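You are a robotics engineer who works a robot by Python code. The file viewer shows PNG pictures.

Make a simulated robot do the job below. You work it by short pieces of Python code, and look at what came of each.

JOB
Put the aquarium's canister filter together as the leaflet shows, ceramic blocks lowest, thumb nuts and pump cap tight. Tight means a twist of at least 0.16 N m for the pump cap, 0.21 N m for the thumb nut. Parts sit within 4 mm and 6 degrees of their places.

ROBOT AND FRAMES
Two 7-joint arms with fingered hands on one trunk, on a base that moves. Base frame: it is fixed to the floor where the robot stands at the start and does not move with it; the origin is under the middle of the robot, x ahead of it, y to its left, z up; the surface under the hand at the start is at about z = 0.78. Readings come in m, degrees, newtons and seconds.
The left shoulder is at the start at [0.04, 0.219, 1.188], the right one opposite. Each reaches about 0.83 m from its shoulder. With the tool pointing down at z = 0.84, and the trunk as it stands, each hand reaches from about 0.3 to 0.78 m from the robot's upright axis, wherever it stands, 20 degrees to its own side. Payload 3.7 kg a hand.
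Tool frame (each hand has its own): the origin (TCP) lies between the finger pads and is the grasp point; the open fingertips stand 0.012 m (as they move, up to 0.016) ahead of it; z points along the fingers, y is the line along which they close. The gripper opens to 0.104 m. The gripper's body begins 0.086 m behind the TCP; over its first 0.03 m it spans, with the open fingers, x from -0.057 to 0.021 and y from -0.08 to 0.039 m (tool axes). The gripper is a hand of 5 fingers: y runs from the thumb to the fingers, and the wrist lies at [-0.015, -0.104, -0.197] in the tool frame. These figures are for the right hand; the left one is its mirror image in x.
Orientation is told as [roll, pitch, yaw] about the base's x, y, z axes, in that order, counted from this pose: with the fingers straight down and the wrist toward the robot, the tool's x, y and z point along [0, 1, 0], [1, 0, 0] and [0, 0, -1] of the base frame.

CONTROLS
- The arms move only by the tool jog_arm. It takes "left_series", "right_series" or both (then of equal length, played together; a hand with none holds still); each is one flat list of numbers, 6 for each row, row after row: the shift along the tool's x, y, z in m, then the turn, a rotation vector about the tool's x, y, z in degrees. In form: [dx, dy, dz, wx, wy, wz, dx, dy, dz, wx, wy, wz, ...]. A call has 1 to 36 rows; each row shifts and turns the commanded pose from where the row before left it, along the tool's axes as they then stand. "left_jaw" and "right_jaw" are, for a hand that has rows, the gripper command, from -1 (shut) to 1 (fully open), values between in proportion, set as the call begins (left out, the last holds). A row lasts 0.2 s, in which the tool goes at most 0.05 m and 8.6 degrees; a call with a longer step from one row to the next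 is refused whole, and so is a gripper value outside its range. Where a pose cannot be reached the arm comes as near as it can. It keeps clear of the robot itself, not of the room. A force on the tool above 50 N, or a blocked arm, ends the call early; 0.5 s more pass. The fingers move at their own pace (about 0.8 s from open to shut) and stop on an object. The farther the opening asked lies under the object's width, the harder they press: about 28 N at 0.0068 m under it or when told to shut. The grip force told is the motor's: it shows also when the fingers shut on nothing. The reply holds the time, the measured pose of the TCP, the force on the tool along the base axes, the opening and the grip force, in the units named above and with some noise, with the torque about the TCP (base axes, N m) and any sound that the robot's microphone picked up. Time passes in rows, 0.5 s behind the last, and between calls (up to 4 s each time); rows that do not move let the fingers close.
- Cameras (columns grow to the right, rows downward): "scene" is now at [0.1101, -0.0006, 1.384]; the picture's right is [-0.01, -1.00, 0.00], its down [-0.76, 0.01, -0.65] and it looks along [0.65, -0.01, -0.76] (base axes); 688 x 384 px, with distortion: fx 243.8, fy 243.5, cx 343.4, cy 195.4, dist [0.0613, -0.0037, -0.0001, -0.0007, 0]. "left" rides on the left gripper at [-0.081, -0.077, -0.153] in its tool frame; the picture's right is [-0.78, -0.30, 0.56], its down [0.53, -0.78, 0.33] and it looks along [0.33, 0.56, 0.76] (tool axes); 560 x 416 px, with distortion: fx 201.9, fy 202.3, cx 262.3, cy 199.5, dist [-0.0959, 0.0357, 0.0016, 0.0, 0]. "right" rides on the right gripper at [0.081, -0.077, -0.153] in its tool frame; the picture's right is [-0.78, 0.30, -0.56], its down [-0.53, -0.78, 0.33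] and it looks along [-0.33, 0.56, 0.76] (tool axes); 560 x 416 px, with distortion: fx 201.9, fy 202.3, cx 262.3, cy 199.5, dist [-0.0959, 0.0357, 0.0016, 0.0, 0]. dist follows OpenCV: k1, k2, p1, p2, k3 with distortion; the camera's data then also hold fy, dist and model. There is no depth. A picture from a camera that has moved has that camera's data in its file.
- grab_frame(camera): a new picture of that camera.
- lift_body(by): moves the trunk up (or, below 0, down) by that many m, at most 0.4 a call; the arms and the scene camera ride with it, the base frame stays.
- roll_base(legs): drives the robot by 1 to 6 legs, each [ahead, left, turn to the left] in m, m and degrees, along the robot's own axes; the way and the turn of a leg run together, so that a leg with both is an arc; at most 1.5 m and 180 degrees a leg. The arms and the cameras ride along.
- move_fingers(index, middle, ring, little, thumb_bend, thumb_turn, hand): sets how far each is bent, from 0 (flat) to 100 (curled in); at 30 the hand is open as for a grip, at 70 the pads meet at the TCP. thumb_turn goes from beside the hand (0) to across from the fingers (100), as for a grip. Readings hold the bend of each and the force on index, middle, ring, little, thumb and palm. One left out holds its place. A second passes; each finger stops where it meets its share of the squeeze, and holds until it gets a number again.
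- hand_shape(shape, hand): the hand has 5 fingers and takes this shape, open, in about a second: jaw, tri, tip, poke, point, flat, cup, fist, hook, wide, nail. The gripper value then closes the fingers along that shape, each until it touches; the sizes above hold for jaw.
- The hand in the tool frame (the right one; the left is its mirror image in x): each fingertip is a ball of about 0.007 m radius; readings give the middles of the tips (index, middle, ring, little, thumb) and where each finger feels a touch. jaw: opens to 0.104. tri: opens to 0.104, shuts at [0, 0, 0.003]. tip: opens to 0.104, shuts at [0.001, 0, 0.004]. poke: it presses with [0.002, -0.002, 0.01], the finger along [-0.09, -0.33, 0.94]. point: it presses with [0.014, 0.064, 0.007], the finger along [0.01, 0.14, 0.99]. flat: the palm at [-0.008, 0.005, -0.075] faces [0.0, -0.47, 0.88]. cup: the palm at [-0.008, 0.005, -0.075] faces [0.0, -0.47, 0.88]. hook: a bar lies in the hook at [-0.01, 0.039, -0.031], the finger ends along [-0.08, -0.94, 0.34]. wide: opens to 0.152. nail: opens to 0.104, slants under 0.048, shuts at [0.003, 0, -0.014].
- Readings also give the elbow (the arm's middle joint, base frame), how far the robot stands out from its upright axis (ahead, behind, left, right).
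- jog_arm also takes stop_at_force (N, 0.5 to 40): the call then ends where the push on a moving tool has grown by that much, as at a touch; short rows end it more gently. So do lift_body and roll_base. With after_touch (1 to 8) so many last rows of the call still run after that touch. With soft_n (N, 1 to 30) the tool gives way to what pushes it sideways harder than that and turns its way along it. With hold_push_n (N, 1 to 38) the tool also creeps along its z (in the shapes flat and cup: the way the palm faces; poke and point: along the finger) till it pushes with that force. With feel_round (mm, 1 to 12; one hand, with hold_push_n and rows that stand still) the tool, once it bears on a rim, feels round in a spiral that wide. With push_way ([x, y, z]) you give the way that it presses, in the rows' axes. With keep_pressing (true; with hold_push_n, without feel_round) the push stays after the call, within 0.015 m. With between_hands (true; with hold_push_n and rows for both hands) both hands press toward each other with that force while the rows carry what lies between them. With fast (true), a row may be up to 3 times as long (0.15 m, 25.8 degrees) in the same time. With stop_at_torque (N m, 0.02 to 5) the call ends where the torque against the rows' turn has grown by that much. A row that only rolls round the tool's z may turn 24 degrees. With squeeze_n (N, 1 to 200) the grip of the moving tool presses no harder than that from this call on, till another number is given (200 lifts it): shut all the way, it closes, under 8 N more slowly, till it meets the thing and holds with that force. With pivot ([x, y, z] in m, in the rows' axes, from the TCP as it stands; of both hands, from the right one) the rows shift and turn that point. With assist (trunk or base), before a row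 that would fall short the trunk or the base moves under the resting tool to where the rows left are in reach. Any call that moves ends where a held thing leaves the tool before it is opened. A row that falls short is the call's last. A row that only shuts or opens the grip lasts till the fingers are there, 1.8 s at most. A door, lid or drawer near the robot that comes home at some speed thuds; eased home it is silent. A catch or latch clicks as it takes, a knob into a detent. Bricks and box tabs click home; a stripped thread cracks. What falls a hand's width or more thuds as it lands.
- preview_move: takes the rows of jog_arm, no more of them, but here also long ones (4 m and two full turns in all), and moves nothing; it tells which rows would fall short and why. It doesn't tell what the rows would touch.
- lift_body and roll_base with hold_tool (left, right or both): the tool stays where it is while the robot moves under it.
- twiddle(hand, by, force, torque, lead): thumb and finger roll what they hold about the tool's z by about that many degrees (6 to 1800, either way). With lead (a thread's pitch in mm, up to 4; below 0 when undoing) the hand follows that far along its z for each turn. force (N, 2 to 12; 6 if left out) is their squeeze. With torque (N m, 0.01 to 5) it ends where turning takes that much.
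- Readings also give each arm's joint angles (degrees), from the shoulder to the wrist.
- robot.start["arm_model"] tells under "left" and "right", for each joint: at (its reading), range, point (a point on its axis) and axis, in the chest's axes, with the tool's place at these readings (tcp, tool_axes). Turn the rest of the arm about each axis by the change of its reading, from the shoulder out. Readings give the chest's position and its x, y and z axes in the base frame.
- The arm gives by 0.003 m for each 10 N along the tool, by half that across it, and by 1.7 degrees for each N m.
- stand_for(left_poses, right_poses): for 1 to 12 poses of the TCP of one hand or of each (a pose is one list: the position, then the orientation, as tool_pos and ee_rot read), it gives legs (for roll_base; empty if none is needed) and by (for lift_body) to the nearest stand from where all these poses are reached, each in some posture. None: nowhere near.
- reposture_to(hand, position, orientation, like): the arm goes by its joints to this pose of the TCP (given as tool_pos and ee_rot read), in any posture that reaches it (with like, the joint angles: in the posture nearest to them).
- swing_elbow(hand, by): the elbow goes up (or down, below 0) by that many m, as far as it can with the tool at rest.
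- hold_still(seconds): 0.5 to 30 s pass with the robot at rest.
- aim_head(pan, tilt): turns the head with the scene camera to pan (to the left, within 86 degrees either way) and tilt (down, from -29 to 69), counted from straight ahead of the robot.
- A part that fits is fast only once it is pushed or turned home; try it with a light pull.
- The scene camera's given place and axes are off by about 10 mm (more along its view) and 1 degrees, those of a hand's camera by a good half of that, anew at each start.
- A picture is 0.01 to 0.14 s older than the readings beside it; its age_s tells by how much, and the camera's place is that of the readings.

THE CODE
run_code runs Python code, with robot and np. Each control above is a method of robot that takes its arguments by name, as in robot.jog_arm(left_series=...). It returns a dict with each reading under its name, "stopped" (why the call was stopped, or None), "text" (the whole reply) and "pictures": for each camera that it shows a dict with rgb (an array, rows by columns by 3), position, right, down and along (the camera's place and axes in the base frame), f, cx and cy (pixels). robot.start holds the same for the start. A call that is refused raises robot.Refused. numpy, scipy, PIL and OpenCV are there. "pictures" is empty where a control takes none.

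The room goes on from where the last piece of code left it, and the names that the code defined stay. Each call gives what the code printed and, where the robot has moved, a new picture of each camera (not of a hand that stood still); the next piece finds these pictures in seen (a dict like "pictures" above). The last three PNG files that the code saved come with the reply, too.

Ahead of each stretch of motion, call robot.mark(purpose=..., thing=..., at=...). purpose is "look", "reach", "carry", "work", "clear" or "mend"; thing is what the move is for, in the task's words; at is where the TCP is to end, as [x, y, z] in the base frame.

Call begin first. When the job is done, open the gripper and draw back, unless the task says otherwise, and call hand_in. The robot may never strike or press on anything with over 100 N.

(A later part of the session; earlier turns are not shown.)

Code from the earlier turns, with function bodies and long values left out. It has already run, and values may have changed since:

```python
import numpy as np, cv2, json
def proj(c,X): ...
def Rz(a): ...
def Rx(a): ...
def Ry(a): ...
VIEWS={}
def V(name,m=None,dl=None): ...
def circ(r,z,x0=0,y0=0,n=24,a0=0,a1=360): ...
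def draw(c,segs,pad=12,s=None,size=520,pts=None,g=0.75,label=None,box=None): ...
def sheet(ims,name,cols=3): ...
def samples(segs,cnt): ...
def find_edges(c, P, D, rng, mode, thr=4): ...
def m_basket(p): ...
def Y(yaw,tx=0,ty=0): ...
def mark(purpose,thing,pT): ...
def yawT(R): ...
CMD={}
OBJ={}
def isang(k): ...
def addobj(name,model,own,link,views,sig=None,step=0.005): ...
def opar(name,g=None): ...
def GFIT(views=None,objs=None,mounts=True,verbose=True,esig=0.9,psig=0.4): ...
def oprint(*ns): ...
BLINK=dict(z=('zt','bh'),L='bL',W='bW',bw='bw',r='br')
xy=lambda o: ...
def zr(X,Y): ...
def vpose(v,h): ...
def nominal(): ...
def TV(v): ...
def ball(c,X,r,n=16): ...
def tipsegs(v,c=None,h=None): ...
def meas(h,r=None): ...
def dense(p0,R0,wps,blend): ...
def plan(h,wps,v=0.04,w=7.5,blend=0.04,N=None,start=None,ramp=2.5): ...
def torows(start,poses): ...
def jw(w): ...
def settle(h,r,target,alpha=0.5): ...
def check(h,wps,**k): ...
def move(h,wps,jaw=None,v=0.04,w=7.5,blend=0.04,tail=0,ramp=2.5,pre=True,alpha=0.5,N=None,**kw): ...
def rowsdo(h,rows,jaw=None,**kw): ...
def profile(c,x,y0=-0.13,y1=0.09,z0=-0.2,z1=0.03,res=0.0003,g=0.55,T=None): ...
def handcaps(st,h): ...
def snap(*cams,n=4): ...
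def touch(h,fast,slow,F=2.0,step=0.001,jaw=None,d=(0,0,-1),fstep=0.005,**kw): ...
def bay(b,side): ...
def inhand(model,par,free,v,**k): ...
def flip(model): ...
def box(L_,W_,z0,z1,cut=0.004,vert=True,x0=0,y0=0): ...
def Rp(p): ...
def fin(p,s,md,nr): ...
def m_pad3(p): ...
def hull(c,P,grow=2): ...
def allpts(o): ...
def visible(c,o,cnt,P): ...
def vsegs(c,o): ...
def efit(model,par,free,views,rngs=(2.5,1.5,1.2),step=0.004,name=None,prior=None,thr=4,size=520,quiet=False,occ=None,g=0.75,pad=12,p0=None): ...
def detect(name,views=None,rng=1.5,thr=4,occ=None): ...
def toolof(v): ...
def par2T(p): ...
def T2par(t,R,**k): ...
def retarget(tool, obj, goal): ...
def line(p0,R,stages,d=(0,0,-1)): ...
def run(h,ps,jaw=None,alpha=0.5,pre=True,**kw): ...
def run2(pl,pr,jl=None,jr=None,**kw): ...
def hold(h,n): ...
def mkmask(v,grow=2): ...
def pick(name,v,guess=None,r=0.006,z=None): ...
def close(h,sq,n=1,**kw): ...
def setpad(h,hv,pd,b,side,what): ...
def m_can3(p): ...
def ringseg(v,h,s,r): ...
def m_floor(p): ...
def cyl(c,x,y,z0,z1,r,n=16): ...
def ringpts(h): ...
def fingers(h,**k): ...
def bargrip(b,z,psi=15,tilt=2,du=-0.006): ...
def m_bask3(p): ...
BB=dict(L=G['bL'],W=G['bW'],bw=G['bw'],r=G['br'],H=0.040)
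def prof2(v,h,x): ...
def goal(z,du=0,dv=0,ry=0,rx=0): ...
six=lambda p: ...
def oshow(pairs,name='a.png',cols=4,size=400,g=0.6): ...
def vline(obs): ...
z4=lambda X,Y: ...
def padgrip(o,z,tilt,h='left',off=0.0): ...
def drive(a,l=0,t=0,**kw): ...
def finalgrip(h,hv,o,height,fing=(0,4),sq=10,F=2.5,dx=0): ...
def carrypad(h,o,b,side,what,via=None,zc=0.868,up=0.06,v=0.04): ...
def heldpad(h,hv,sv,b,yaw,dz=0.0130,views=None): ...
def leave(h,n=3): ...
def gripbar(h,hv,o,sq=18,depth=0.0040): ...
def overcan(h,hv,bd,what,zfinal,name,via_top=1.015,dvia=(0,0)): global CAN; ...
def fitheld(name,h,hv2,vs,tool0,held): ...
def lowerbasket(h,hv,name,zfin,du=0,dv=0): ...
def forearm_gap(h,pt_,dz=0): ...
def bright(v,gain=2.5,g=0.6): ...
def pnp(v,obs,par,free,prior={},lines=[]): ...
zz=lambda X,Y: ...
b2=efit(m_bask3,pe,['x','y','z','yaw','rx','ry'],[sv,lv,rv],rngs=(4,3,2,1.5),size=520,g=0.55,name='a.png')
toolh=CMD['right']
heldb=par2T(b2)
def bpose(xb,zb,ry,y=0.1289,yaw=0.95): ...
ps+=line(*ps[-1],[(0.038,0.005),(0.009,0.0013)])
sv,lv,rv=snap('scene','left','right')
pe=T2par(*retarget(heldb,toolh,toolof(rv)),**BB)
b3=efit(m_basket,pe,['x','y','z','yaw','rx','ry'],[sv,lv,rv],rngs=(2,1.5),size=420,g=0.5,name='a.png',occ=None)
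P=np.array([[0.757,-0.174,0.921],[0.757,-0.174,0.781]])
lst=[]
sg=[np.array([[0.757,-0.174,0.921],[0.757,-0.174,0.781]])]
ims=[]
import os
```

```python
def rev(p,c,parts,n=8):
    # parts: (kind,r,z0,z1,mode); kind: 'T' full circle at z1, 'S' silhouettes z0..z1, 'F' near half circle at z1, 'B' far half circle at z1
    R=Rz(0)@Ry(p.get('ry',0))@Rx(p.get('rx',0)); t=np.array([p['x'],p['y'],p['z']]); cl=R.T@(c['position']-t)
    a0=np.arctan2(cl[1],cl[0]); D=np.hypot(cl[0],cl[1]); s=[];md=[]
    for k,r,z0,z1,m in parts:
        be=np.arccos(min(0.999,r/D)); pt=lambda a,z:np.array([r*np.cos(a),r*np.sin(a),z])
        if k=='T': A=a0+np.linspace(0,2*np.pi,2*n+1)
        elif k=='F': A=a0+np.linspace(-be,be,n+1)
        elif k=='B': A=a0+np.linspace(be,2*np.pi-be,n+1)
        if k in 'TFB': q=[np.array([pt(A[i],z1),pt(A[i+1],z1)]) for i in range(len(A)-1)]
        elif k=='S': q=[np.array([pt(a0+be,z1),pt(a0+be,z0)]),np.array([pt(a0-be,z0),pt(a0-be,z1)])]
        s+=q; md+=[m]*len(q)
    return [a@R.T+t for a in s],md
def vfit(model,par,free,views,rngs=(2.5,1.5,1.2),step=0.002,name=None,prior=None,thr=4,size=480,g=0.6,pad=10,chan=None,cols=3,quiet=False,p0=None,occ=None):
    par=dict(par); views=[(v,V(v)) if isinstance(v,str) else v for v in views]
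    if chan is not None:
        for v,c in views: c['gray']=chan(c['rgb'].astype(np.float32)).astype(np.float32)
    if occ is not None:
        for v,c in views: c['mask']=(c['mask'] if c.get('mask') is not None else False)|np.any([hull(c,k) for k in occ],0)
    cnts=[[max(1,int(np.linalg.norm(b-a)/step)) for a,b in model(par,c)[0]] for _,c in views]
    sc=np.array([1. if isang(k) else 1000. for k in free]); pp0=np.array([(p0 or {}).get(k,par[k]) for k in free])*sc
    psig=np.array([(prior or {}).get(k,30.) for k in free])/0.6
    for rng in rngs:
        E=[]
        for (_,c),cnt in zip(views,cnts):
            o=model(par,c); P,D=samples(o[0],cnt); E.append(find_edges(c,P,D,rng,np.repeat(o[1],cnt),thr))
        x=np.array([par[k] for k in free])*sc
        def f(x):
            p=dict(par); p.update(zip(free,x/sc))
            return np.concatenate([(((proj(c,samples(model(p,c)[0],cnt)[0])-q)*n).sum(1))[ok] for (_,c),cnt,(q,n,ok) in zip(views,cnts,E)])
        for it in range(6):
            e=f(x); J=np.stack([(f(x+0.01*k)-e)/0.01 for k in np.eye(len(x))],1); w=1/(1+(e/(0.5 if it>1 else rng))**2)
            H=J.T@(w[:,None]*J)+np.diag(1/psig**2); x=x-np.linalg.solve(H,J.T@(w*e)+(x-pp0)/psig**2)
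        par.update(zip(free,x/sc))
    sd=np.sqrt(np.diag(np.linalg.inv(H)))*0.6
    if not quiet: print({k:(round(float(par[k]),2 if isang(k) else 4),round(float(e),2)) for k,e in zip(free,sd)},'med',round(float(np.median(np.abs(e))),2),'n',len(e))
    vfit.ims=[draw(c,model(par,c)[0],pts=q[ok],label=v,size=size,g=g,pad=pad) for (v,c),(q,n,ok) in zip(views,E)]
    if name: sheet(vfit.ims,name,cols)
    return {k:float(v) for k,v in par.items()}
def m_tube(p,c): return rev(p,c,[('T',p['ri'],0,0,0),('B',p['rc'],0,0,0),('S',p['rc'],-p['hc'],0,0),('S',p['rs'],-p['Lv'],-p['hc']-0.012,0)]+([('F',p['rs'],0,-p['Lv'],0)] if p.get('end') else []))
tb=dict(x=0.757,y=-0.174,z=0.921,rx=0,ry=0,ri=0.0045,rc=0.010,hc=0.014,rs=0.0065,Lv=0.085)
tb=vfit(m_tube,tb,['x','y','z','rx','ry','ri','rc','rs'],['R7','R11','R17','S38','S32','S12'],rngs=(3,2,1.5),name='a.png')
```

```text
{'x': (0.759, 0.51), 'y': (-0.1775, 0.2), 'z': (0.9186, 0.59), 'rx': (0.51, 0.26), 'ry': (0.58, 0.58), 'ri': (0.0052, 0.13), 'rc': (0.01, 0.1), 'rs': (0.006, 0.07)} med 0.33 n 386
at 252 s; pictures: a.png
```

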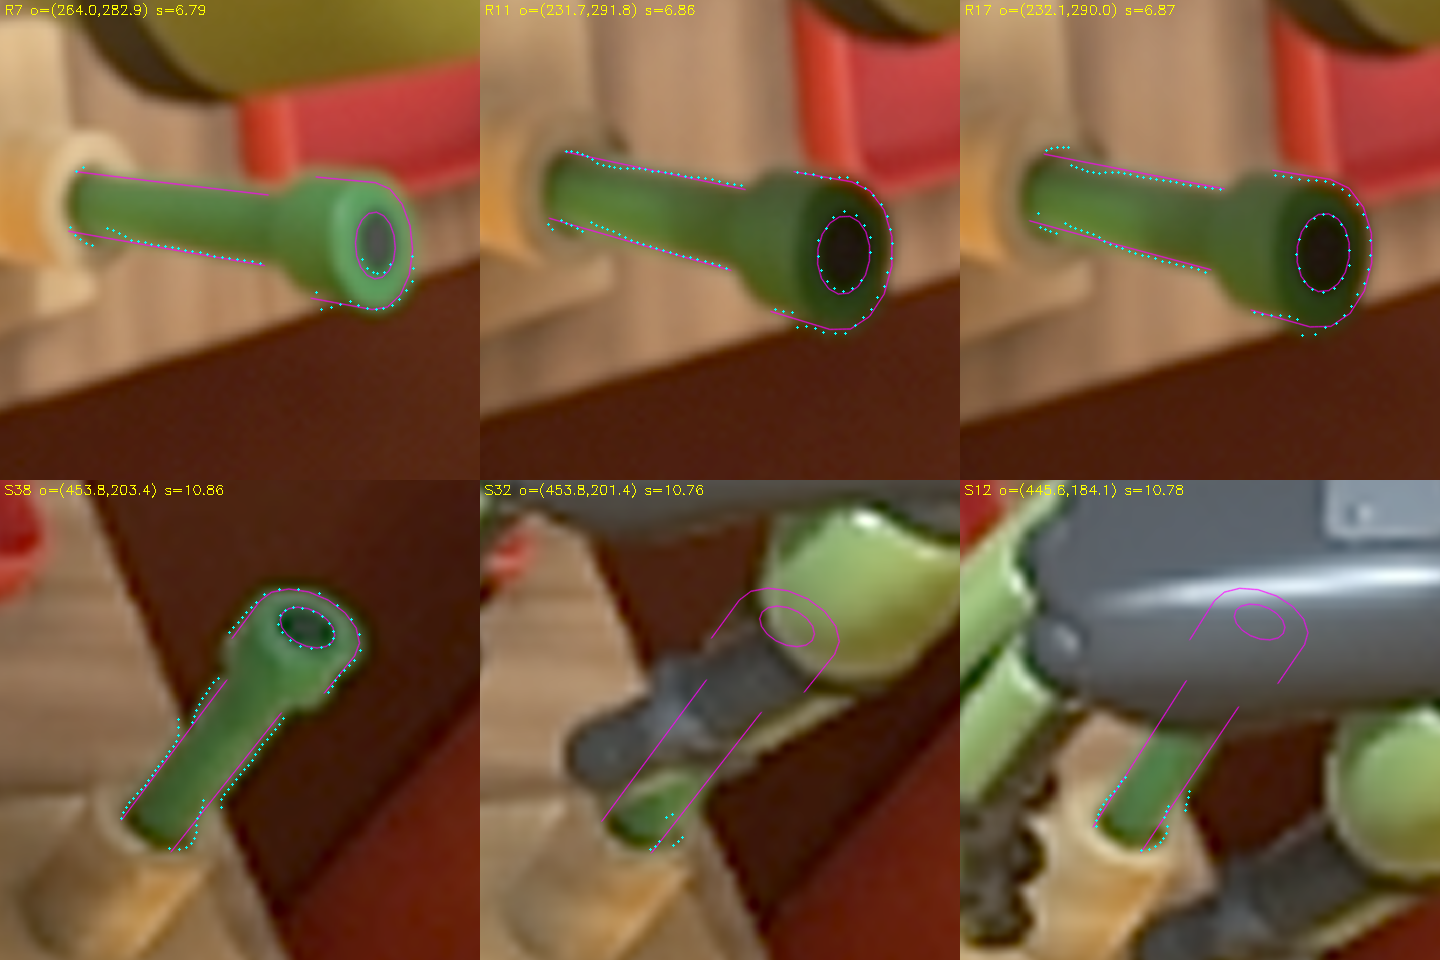

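```python
print([j['range'] for j in robot.start['arm_model']['right']['joints']] if 'joints' in robot.start['arm_model']['right'] else robot.start['arm_model']['right'].keys())
for yw in (20,45,70):
    p0,R0_=CMD['right']
    wps=[(p0+[0,0,0.06],R0_,0.02),(np.array([0.758,-0.177,0.975]),Y(yw),0.02),(np.array([0.758,-0.177,0.918]),Y(yw),0),(np.array([0.758,-0.177,1.0]),Y(yw),0.02),(np.array([0.727,0.05,1.11]),Y(yw),0.02),(np.array([0.727,0.129,1.10]),Y(yw),0.0),(np.array([0.727,0.129,0.93]),Y(yw),0.02)]
    print(yw); check('right',wps,v=0.045,w=8,ramp=0)
```

```text
dict_keys(['at', 'range', 'point', 'axis', 'slides', 'tcp', 'tool_axes'])
20
25 rows; every row is in reach
right fingertips at the last pose, as now bent (base frame): [[0.745, -0.1, 0.926], [0.745, -0.118, 0.926], [0.725, -0.134, 0.995], [0.724, -0.146, 1.001], [0.713, -0.11, 0.926]]
45
23 rows; every row is in reach
right fingertips at the last pose, as now bent (base frame): [[0.739, -0.094, 0.925], [0.747, -0.11, 0.925], [0.736, -0.133, 0.994], [0.741, -0.145, 1.0], [0.715, -0.116, 0.926]]
70
23 rows; every row is in reach
right fingertips at the last pose, as now bent (base frame): [[0.732, -0.091, 0.925], [0.746, -0.103, 0.925], [0.746, -0.128, 0.994], [0.754, -0.137, 1.001], [0.719, -0.122, 0.926]]
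at 252 s; pictures: scene
```

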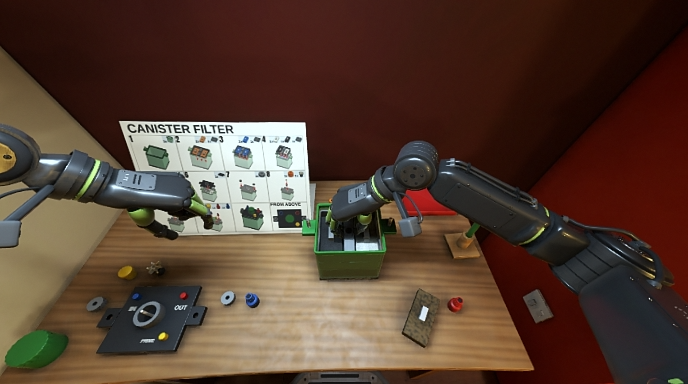

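```python
print(np.array(robot.start['arm_model']['right']['range']))
ps=leave('right',2)
pT=np.array([0.758,-0.177,0.920])
ps+=plan('right',[(np.r_[ps[-1][0][:2],0.995],ps[-1][1],0.035),(np.r_[pT[:2],0.995],Y(50),0.035),(pT+[0,0,0.028],Y(45))],v=0.04,w=7.5,start=ps[-1],ramp=2.5)
print(len(ps)); print(np.array([p for p,R in ps]).round(3))
mark('clear','top media basket',ps[4][0]); 
r=run('right',ps[:5],jaw=0.0265) if False else None
mark('reach','green riser tube',pT)
r=run('right',ps,jaw=0.0265)
sv,lv,rv=snap('scene','left','right')
```

```text
[[ -66.  170.]
 [ -23.  147.]
 [-147.  147.]
 [   2.  144.]
 [-164.  164.]
 [-115.  115.]
 [-172.  172.]]
18
[[ 0.726  0.129  0.913]
 [ 0.726  0.129  0.913]
 [ 0.726  0.129  0.917]
 [ 0.726  0.129  0.928]
 [ 0.726  0.129  0.936]
 [ 0.726  0.129  0.958]
 [ 0.727  0.117  0.99 ]
 [ 0.729  0.093  0.995]
 [ 0.733  0.057  0.995]
 [ 0.737  0.021  0.995]
 [ 0.741 -0.015  0.995]
 [ 0.745 -0.051  0.995]
 [ 0.749 -0.088  0.995]
 [ 0.752 -0.124  0.995]
 [ 0.755 -0.151  0.995]
 [ 0.758 -0.176  0.977]
 [ 0.758 -0.177  0.955]
 [ 0.758 -0.177  0.948]]
right t 257.9 p [ 0.7563 -0.1778  0.9473] rpy [-0.3 -0.3 44.8] F [-0.2 -0.7 -0.7] M [-0.    0.01 -0.04] w 0.0264 g 0.1 ff [0.0, 0.0, 0.0, 0.1, 0.0, 0.0] bend [60.0, 60.0, 95.0, 96.0, 60.0, 100.0]
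   q [39.7, 77.7, -41.0, 108.0, 94.1, -57.1, -23.0] elbow [ 0.42  -0.372  1.137] chest [0.3176 0.1547 1.1871] stopped: None
    right joints allow a turn about the tool's z of : [170.0, -160.0]
   err mm [-1.3 -1.2 -0.7] deg [ 0.05 -0.44 -0.17]
views ['S41', 'L43', 'R27']
at 258 s; pictures: scene, right
```

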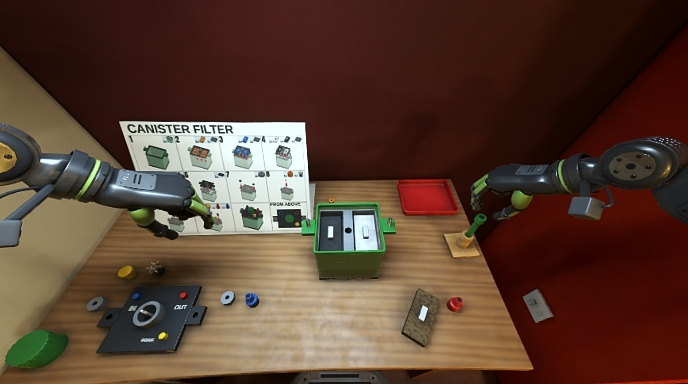

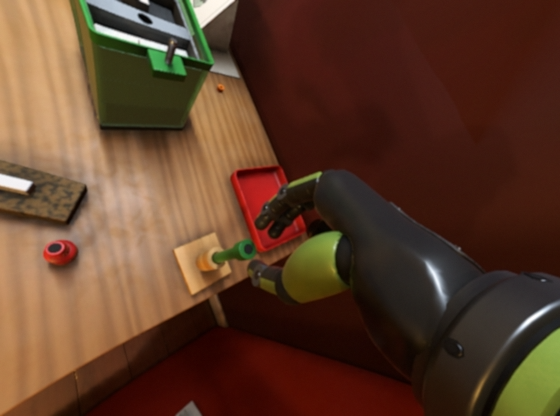

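```python
tb.update(hc=0.014,Lv=0.078)
tb=vfit(m_tube,tb,['x','y','z','rx','ry','ri','rc','rs'],[rv,sv,lv,'R17','R7','S38'],rngs=(3,2,1.5),name='a.png')
addobj('inC',m_basket,dict(x=b3['x'],y=b3['y'],z=b3['z'],yaw=b3['yaw']),{k:v for k,v in BLINK.items() if k!='z'},[sv,lv])
for rg in(2,1.5,1.2):
    detect('inC',rng=rg); detect('can',[sv,lv,rv],rng=rg); GFIT(verbose=False)
oprint('can','inC'); print([VIEWS[v]['dl'].round(2) for v in (sv,lv,rv)])
oshow([('inC',sv),('inC',lv),('can',sv),('can',lv),('can',rv)],name='b.png',cols=3,size=480)
```

```text
{'x': (0.7588, 0.24), 'y': (-0.1776, 0.12), 'z': (0.9187, 0.31), 'rx': (-0.08, 0.17), 'ry': (0.09, 0.34), 'ri': (0.0052, 0.11), 'rc': (0.01, 0.1), 'rs': (0.0062, 0.07)} med 0.32 n 486
can {'x': (0.7269, 0.3), 'y': (0.1291, 0.3), 'yaw': (0.9, 0.1)}
inC {'x': (0.7261, 1.0), 'y': (0.1294, 0.8), 'z': (0.9142, 1.1), 'yaw': (0.91, 0.7)}
[array([-0.06, -0.03, -0.  , -0.  ,  0.01, -0.  ]), array([ 0.51, -0.05, -0.08, -0.01, -0.03, -0.01]), array([-0.48,  0.12,  0.2 ,  0.01,  0.02,  0.02])]
at 258 s; pictures: a.png, b.png
```

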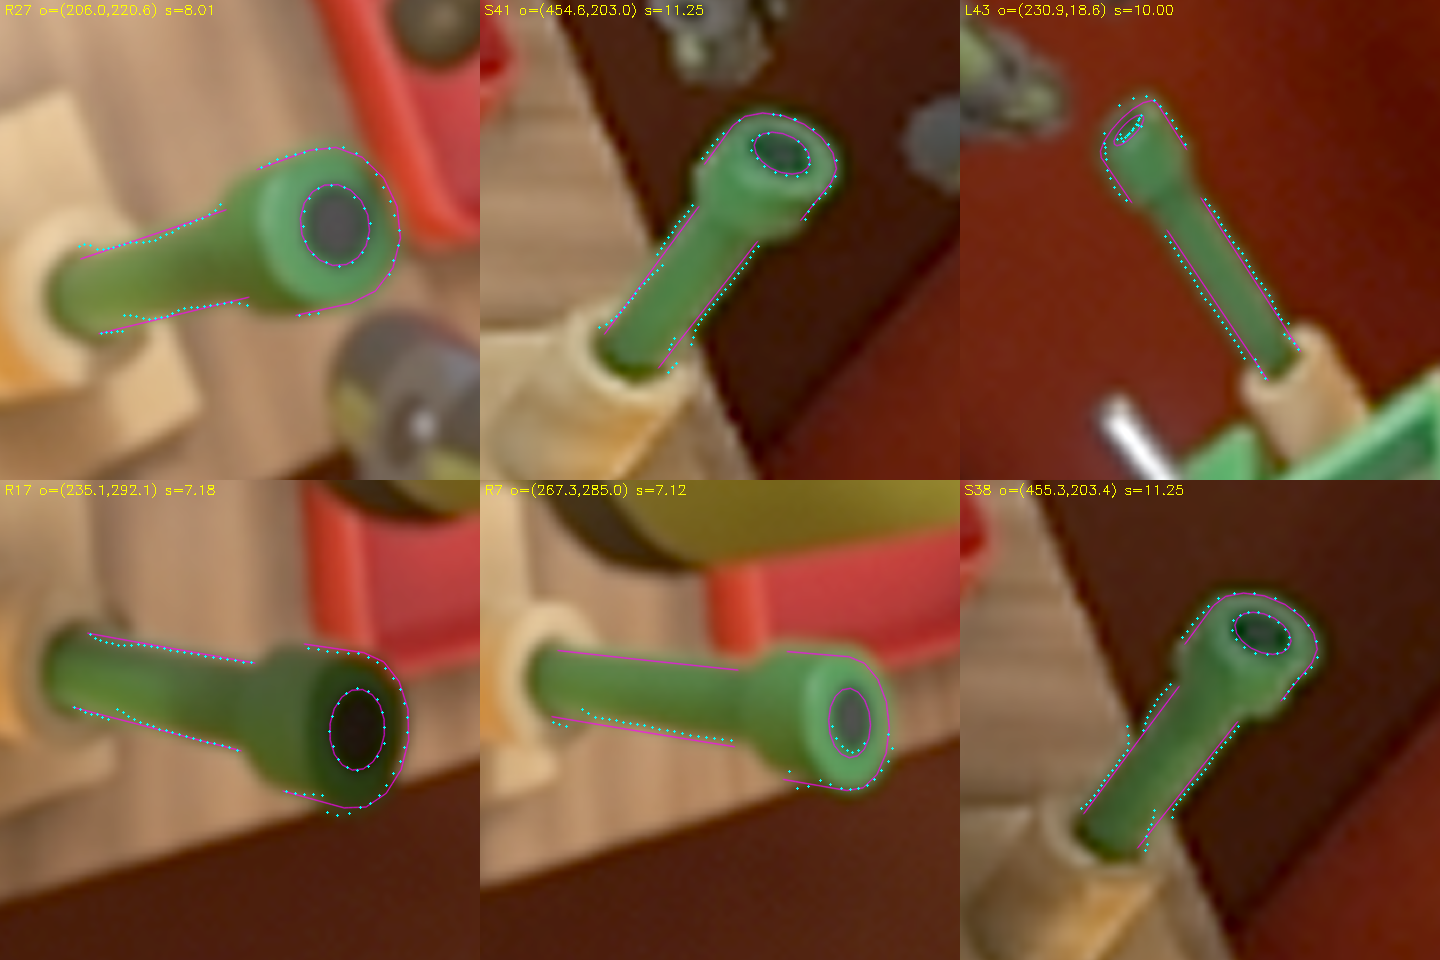

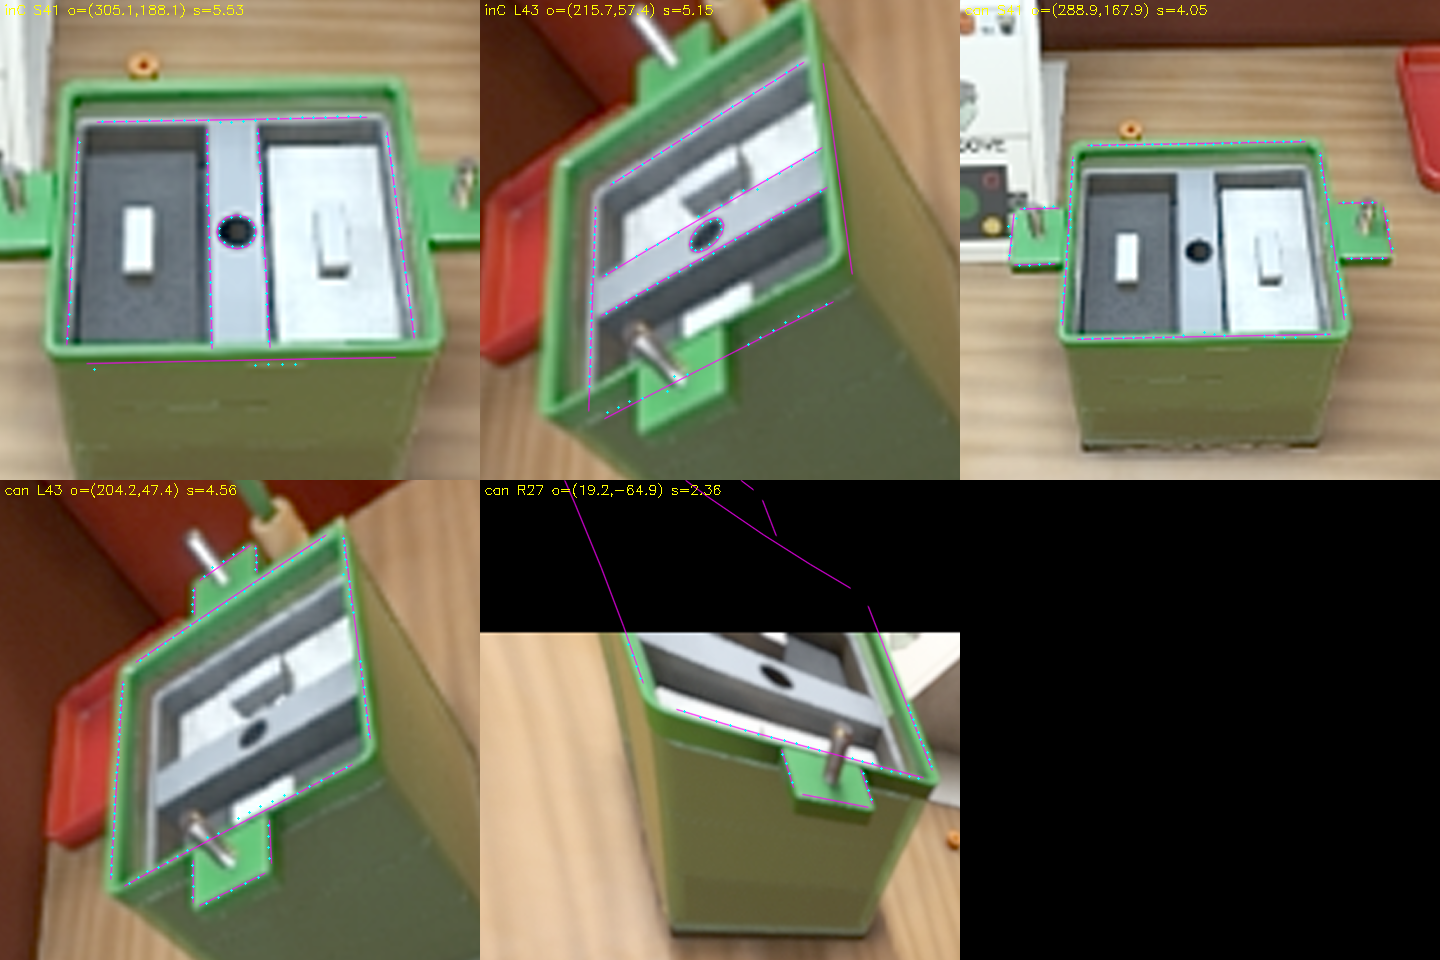

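```python
CMD['right']=toolof(rv); Rg=Y(45); ct=np.array([tb['x'],tb['y'],tb['z']])
pg=ct+[0,0,-0.0055]-Rg@[0,0.001,0.0038]
ps=plan('right',[(pg+[0,0,0.02],Rg,0.004),(pg,Rg)],v=0.006,ramp=2)
r=run('right',ps,stop_at_force=2.5)
r=close('right',12,n=2)
sv,lv,rv=snap('scene','left','right')
tb2=vfit(m_tube,tb,['x','y','z','rx','ry'],[rv,sv,lv],rngs=(2,1.5),name='a.png',prior=dict(z=0.3))
tp,tR=toolof(rv); print(tR.T@(np.array([tb2['x'],tb2['y'],tb2['z']])-tp))
```

```text
right t 259.8 p [ 0.7572 -0.1771  0.9168] rpy [ 0.1  0.  45. ] F [ 0.4  0.3 -0.5] M [-0.01 -0.    0.  ] w 0.0264 g 0.1 ff [0.1, 0.0, 0.1, 0.1, 0.0, 0.1] bend [60.0, 60.0, 95.0, 96.0, 60.0, 100.0]
   q [40.0, 76.8, -46.1, 106.3, 93.3, -53.2, -24.5] elbow [ 0.423 -0.367  1.131] chest [0.3172 0.1543 1.1871] stopped: None
    right joints allow a turn about the tool's z of : [170.0, -160.0]
   err mm [0.1 0.8 0.1] deg [ 0.11  0.04 -0.05]
right t 261.5 p [ 0.7572 -0.1772  0.9168] rpy [ 0.1  0.  45. ] F [-0.1 -0.8  1.3] M [ 0.02 -0.03 -0.02] w 0.015 g 11.8 ff [5.2, 5.2, 0.0, 0.1, 10.2, 0.1] bend [64.0, 65.0, 100.0, 100.0, 65.0, 100.0]
   q [39.9, 76.9, -46.1, 106.3, 93.3, -53.2, -24.5] elbow [ 0.423 -0.367  1.131] chest [0.3172 0.1543 1.1871] stopped: None
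    left_mean force : [-0.05, -0.02, 0.19]
    right_mean force : [-0.01, -0.1, -0.04]
    right_touch : [[0.0072, 0.0114, 0.003], [-0.0055, 0.0101, 0.0042], None, None, [0.0017, -0.0086, 0.0029]]
    right joints allow a turn about the tool's z of : [170.0, -160.0]
   tips [[0.0092, 0.0147, 0.0037], [-0.0078, 0.0127, 0.0041], [-0.0236, -0.007, -0.0619], [-0.0367, -0.0083, -0.0679], [0.0002, -0.0138, 0.0028]]
views ['S42', 'L44', 'R28']
{'x': (0.7604, 0.33), 'y': (-0.1762, 0.2), 'z': (0.9188, 0.29), 'rx': (-0.42, 0.25), 'ry': (2.17, 0.43)} med 0.36 n 160
[ 0.00043663  0.00220691 -0.00129089]
at 262 s; pictures: scene, right, a.png
```

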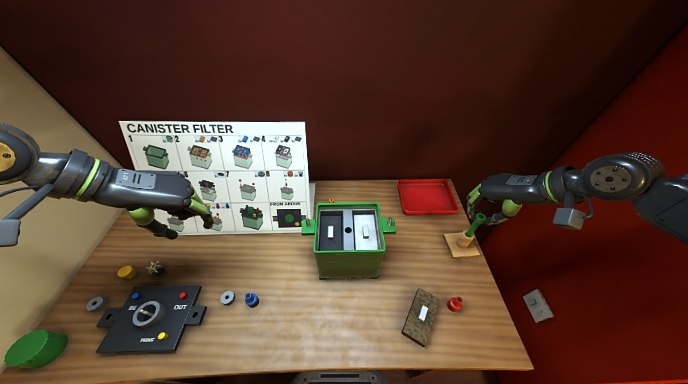

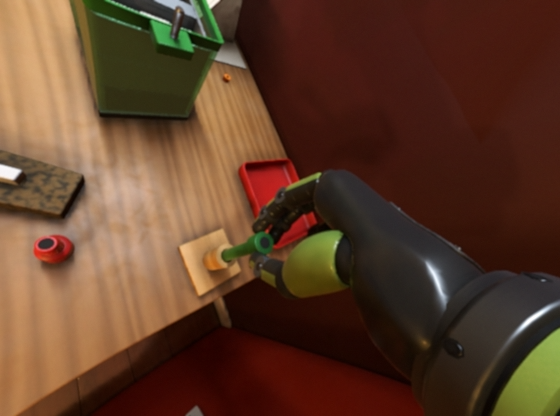

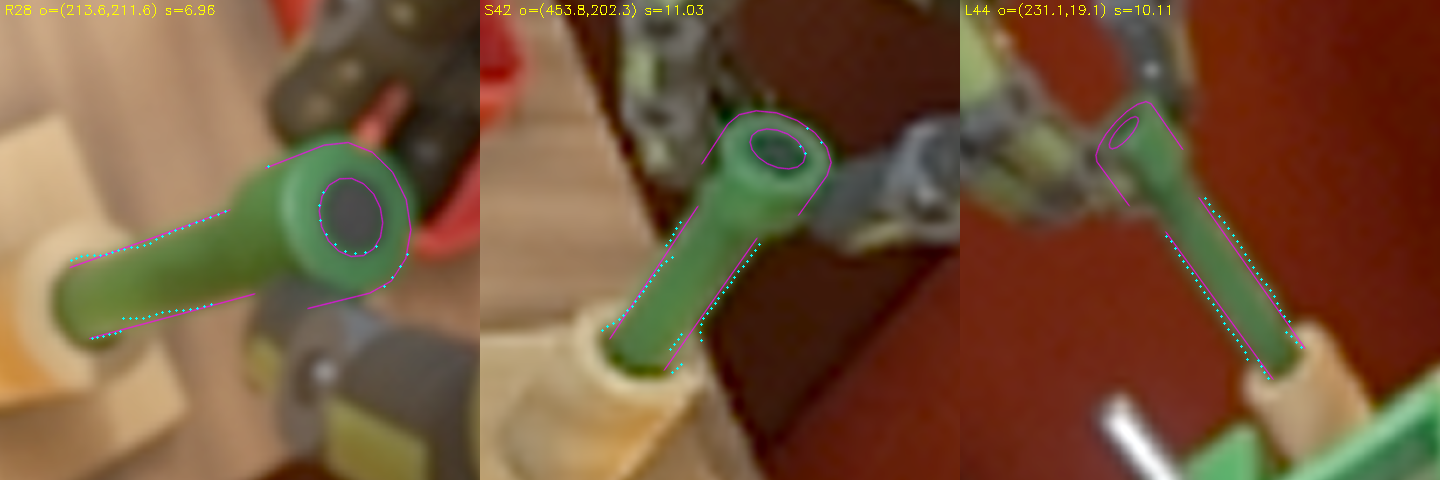

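```python
CMD['right']=toolof(rv); p0,R0_=CMD['right']; toolt=CMD['right']
hole=np.array([0.7267,0.1292,0.9145])
Rg2=Y(65); off=np.array([0.001,0.002,0])
ph=np.r_[hole[:2],0.9145+0.022+0.134]-Rg2@off
ps=line(p0,R0_,[(0.003,0.003),(0.006,0.006),(0.01,0.01),(0.056,0.014)],d=(0,0,1))
ps+=plan('right',[(np.r_[p0[:2],1.115],R0_,0.07),(np.r_[ph[:2],1.115],Rg2,0.035),(ph,Rg2)],v=0.03,start=ps[-1],ramp=2.5)
print(len(ps)); print(np.array([p for p,R in ps]).round(3))
mark('carry','green riser tube',np.r_[ph[:2],0.929])
r=run('right',ps)
sv,lv,rv=snap('scene','left','right')
```

```text
25
[[ 0.759 -0.178  0.921]
 [ 0.759 -0.178  0.927]
 [ 0.759 -0.178  0.937]
 [ 0.759 -0.178  0.951]
 [ 0.759 -0.178  0.965]
 [ 0.759 -0.178  0.979]
 [ 0.759 -0.178  0.993]
 [ 0.759 -0.178  0.998]
 [ 0.759 -0.178  1.015]
 [ 0.759 -0.178  1.043]
 [ 0.759 -0.176  1.071]
 [ 0.758 -0.164  1.096]
 [ 0.755 -0.141  1.111]
 [ 0.752 -0.113  1.115]
 [ 0.749 -0.085  1.115]
 [ 0.746 -0.057  1.115]
 [ 0.743 -0.029  1.115]
 [ 0.74  -0.001  1.115]
 [ 0.737  0.027  1.115]
 [ 0.734  0.055  1.115]
 [ 0.731  0.083  1.115]
 [ 0.729  0.11   1.113]
 [ 0.727  0.127  1.093]
 [ 0.727  0.127  1.076]
 [ 0.727  0.127  1.07 ]]
right t 267.7 p [0.725  0.1265 1.0696] rpy [ 0.3  0.  65.1] F [-0.4 -0.8  0.4] M [ 0.   -0.01  0.  ] w 0.015 g 11.5 ff [5.5, 5.6, 0.1, 0.1, 9.8, 0.1] bend [64.0, 66.0, 100.0, 100.0, 65.0, 100.0]
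   q [72.9, 32.1, -53.2, 116.1, 80.1, -84.4, 11.9] elbow [ 0.625 -0.221  1.118] chest [0.3186 0.1566 1.1886] stopped: None
    right_touch : [[0.0074, 0.0118, 0.0024], [-0.0053, 0.0092, 0.0033], None, None, [0.002, -0.007, 0.0031]]
    right joints allow a turn about the tool's z of : [190.0, -170.0]
   err mm [-2.4 -0.3 -0.7] deg [0.14 0.27 0.07]
views ['S43', 'L45', 'R29']
at 268 s; pictures: scene, right
```

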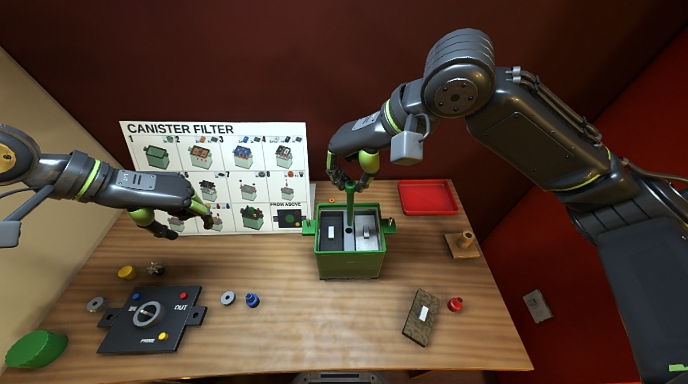

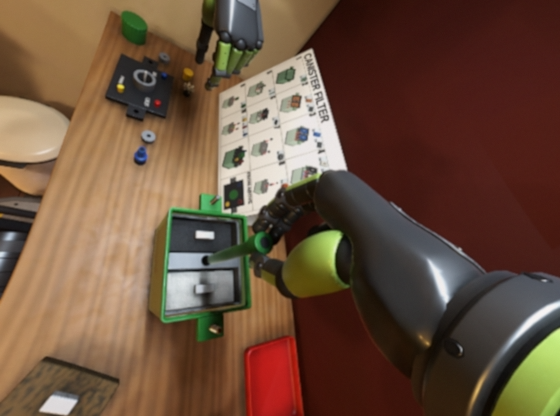

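```python
tp,tR=toolof(rv); top=tp+tR@[0.0005,0.002,-0.0013]
detect('inC',[rv],rng=2); 
for rg in(2,1.5,1.2):
    detect('inC',[rv],rng=rg); detect('can',[rv],rng=rg); GFIT(verbose=False)
oprint('can','inC'); print([VIEWS[v]['dl'].round(2) for v in (sv,lv,rv)])
t3=dict(tb,x=top[0],y=top[1],z=top[2],rx=0,ry=0,Lv=0.13,end=True)
ims=[draw(V(v),m_tube(t3,V(v))[0]+circ(0.0079,0.9145,hole[0],hole[1],12),label=v,size=520,g=0.6) for v in (sv,lv,rv)]
sheet(ims,'a.png'); oshow([('inC',rv),('can',rv)],name='b.png',cols=2,size=480)
```

```text
can {'x': (0.7268, 0.3), 'y': (0.129, 0.3), 'yaw': (0.9, 0.1)}
inC {'x': (0.7254, 0.6), 'y': (0.1295, 0.5), 'z': (0.9146, 1.0), 'yaw': (0.76, 0.4)}
[array([0., 0., 0., 0., 0., 0.]), array([0., 0., 0., 0., 0., 0.]), array([ 0.59, -0.12,  0.4 , -0.01, -0.03,  0.01])]
at 268 s; pictures: a.png, b.png
```

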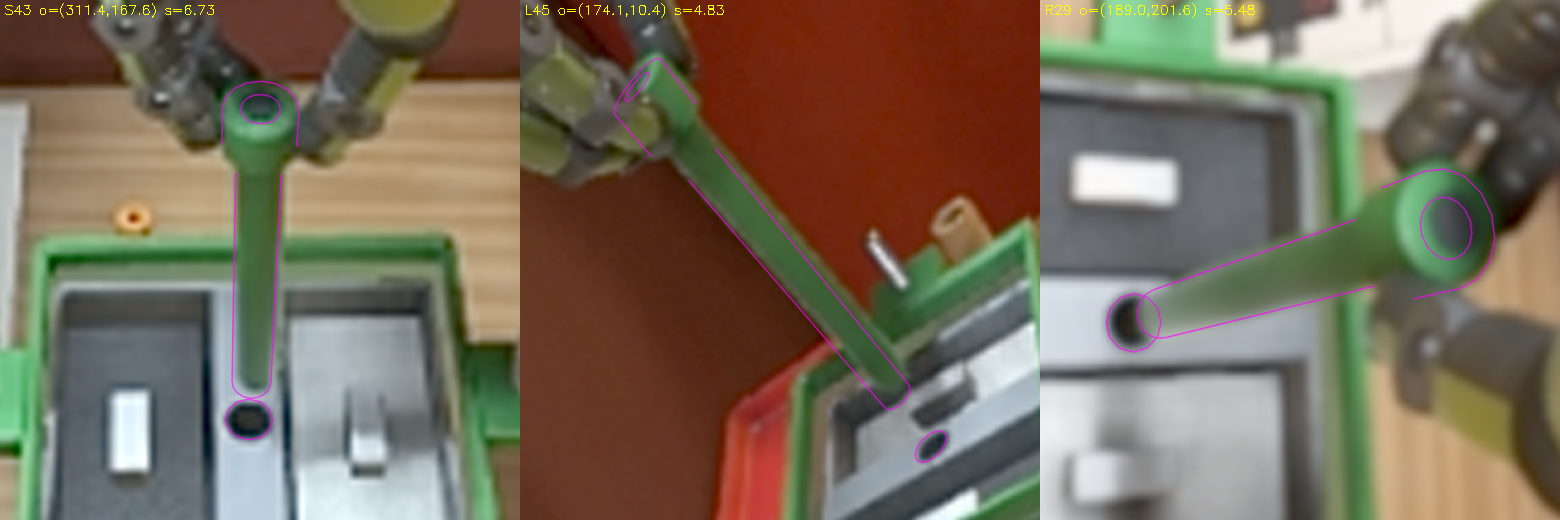

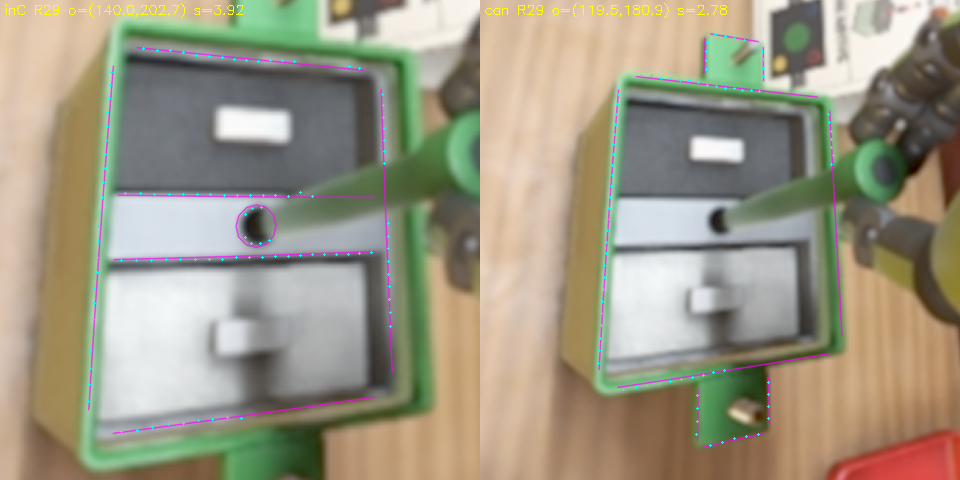

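```python
t3['Lv']=0.125
t4=vfit(m_tube,t3,['x','y','z','rx','ry','Lv','rs'],[rv,sv,lv],rngs=(3,2,1.5,1.2),name='a.png',size=520,prior=dict(z=1.0),thr=3)
Rt_=Ry(t4['ry'])@Rx(t4['rx']); tip=np.array([t4['x'],t4['y'],t4['z']])+Rt_@[0,0,-t4['Lv']]; print(tip, toolof(rv)[0])
for n in OBJ: 
    if n.startswith('in') or n.startswith('h'): print(n,six(dict(dict(rx=0,ry=0),**opar(n))) if 'z' in opar(n) and 'yaw' in opar(n) else '')
```

```text
{'x': (0.7241, 0.35), 'y': (0.1292, 0.19), 'z': (1.0728, 0.57), 'rx': (-0.31, 0.14), 'ry': (2.42, 0.24), 'Lv': (0.13, 0.89), 'rs': (0.0064, 0.07)} med 0.47 n 307
[0.71864165 0.12849024 0.94291519] [0.72452818 0.12715322 1.07022103]
hA {'x': 0.727458433529826, 'y': 0.1299452042722394, 'z': 0.9879181990936732, 'yaw': 1.8699322853314075, 'rx': -2.6842823478908175, 'ry': 2.414890527330395}
hB {'x': 0.7282233356978116, 'y': 0.12947560325770863, 'z': 0.9875417082996338, 'yaw': 0.46794989079145444, 'rx': 0.5399464875374574, 'ry': -0.133153109030932}
hC {'x': 0.7283732596599559, 'y': 0.13112163898819085, 'z': 0.9883289110744351, 'yaw': 2.6789680071934594, 'rx': -2.3373646344619927, 'ry': 0.8957949013720338}
inC {'x': 0.725379179644401, 'y': 0.12951902481585248, 'z': 0.9145919521702691, 'yaw': 0.7628695269096847, 'rx': 0, 'ry': 0}
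at 268 s; pictures: a.png
```

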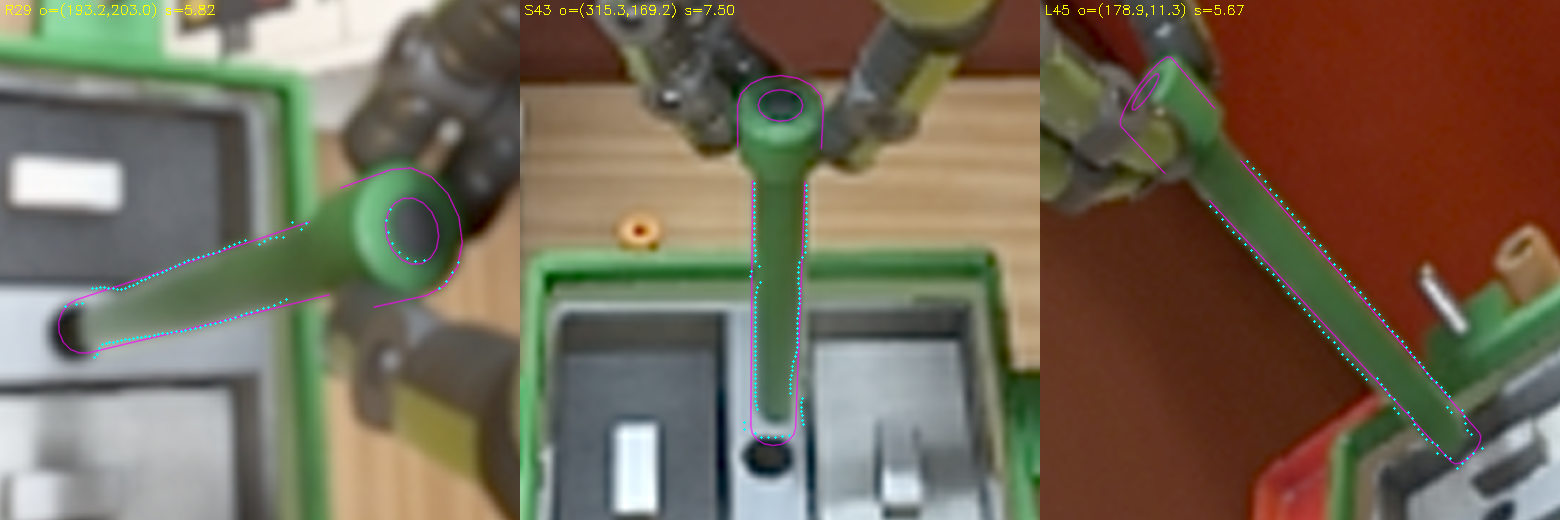

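```python
for rg in(1.5,1.2):
    detect('can',[lv,sv],rng=rg); detect('inC',[lv,sv],rng=rg); GFIT(verbose=False)
oprint('can','inC'); print([VIEWS[v]['dl'].round(2) for v in (sv,lv,rv)])
t5=vfit(m_tube,dict(t4,Lv=0.112,end=False),['x','y','z','rx','ry','rs'],[rv,sv,lv],rngs=(2,1.5,1.2),size=520,prior=dict(z=1.0),thr=3)
for Lv in (0.122,):
    ims=[draw(V(v),m_tube(dict(t5,Lv=Lv,end=True),V(v))[0][-8:]+circ(0.0079,0.9145,opar('inC')['x'],opar('inC')['y'],12),label=v,size=520,g=0.7) for v in (sv,lv,rv)]
sheet(ims,'a.png')
Rt_=Ry(t5['ry'])@Rx(t5['rx']); tip=np.array([t5['x'],t5['y'],t5['z']])+Rt_@[0,0,-0.122]; print(tip)
```

```text
can {'x': (0.7268, 0.3), 'y': (0.129, 0.3), 'yaw': (0.9, 0.1)}
inC {'x': (0.7254, 0.5), 'y': (0.1295, 0.5), 'z': (0.9145, 0.9), 'yaw': (0.76, 0.4)}
[array([-0.07, -0.01,  0.04,  0.  ,  0.01,  0.  ]), array([-0.3 ,  0.03, -0.07, -0.  ,  0.02,  0.01]), array([ 0.59, -0.11,  0.4 , -0.01, -0.03,  0.01])]
{'x': (0.7235, 0.35), 'y': (0.1292, 0.18), 'z': (1.0739, 0.57), 'rx': (-0.38, 0.15), 'ry': (2.06, 0.27), 'rs': (0.0063, 0.07)} med 0.28 n 258
[0.71912918 0.12844229 0.95198903]
at 268 s; pictures: a.png
```

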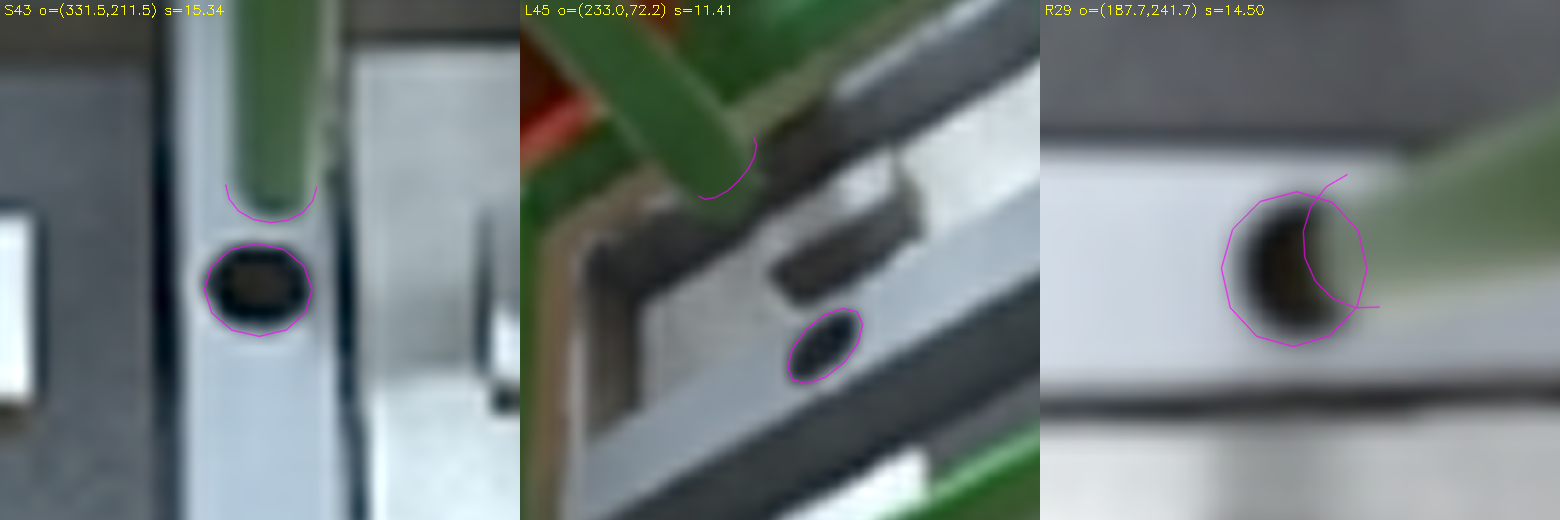

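```python
CMD['right']=toolof(rv); toolt=CMD['right']; LT=0.126
heldt=(np.array([0.7236,0.1292,1.0735]),Ry(1.8)@Rx(-0.35))
hole=np.array([0.7257,0.1294,0.9145])
pt,Rt=retarget(toolt,heldt,(hole+[0,0,LT+0.006],np.eye(3))); print(pt,yawT(Rt))
r=move('right',[(pt,Rt)],v=0.008,w=1.0,ramp=1.5)
sv,lv,rv=snap('scene','left','right')
e=retarget(heldt,toolt,toolof(rv)); pe=T2par(*e); print(pe)
for rg in(1.5,1.2):
    detect('can',[lv,sv,rv],rng=rg); detect('inC',[lv,sv,rv],rng=rg); GFIT(verbose=False)
t6=vfit(m_tube,dict(t5,x=pe['x'],y=pe['y'],z=pe['z'],rx=0,ry=0),['x','y','z','rx','ry'],[rv,sv,lv],rngs=(2,1.5,1.2),size=520,prior=dict(z=0.7),thr=3,name='b.png')
ims=[draw(V(v),m_tube(dict(t6,Lv=LT,end=True),V(v))[0][-8:]+circ(0.0079,0.9145,opar('inC')['x'],opar('inC')['y'],12),label=v,size=520,g=0.7) for v in (sv,lv,rv)]
sheet(ims,'a.png'); oprint('inC')
tip=np.array([t6['x'],t6['y'],t6['z']])+Ry(t6['ry'])@Rx(t6['rx'])@[0,0,-LT]; print(tip)
```

```text
[0.72673514 0.12736043 1.04323998] [-1.2 -1.1 65.1]
right t 269.1 p [0.7261 0.1276 1.0426] rpy [-1.4 -1.2 65.1] F [ 1.1 -0.9 -0.6] M [-0.    0.03  0.  ] w 0.0149 g 11.7 ff [5.4, 5.9, 0.1, 0.0, 9.8, 0.0] bend [64.0, 66.0, 100.0, 100.0, 65.0, 100.0]
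   q [69.6, 33.8, -55.8, 118.3, 75.5, -80.3, 11.1] elbow [ 0.617 -0.225  1.102] chest [0.3179 0.1567 1.1904] stopped: None
    right_touch : [[0.0076, 0.0116, 0.0027], [-0.0051, 0.01, 0.003], None, None, [0.0018, -0.0077, 0.003]]
    right joints allow a turn about the tool's z of : [180.0, -180.0]
   err mm [ 0.5  0.6 -0.8] deg [-0.04 -0.15  0.06]
views ['S44', 'L46', 'R30']
{'x': 0.7270310550851266, 'y': 0.13038149724252468, 'z': 1.045362628821252, 'rx': -0.06384639648224913, 'ry': -0.08898129625976124, 'yaw': 0.08308396405781808}
{'x': (0.725, 0.3), 'y': (0.1298, 0.19), 'z': (1.0462, 0.45), 'rx': (0.25, 0.16), 'ry': (0.0, 0.26)} med 0.23 n 259
inC {'x': (0.7257, 0.4), 'y': (0.1295, 0.4), 'z': (0.9145, 0.8), 'yaw': (0.76, 0.3)}
[0.72497556 0.13033957 0.92019624]
at 269 s; pictures: scene, right, b.png, a.png
```

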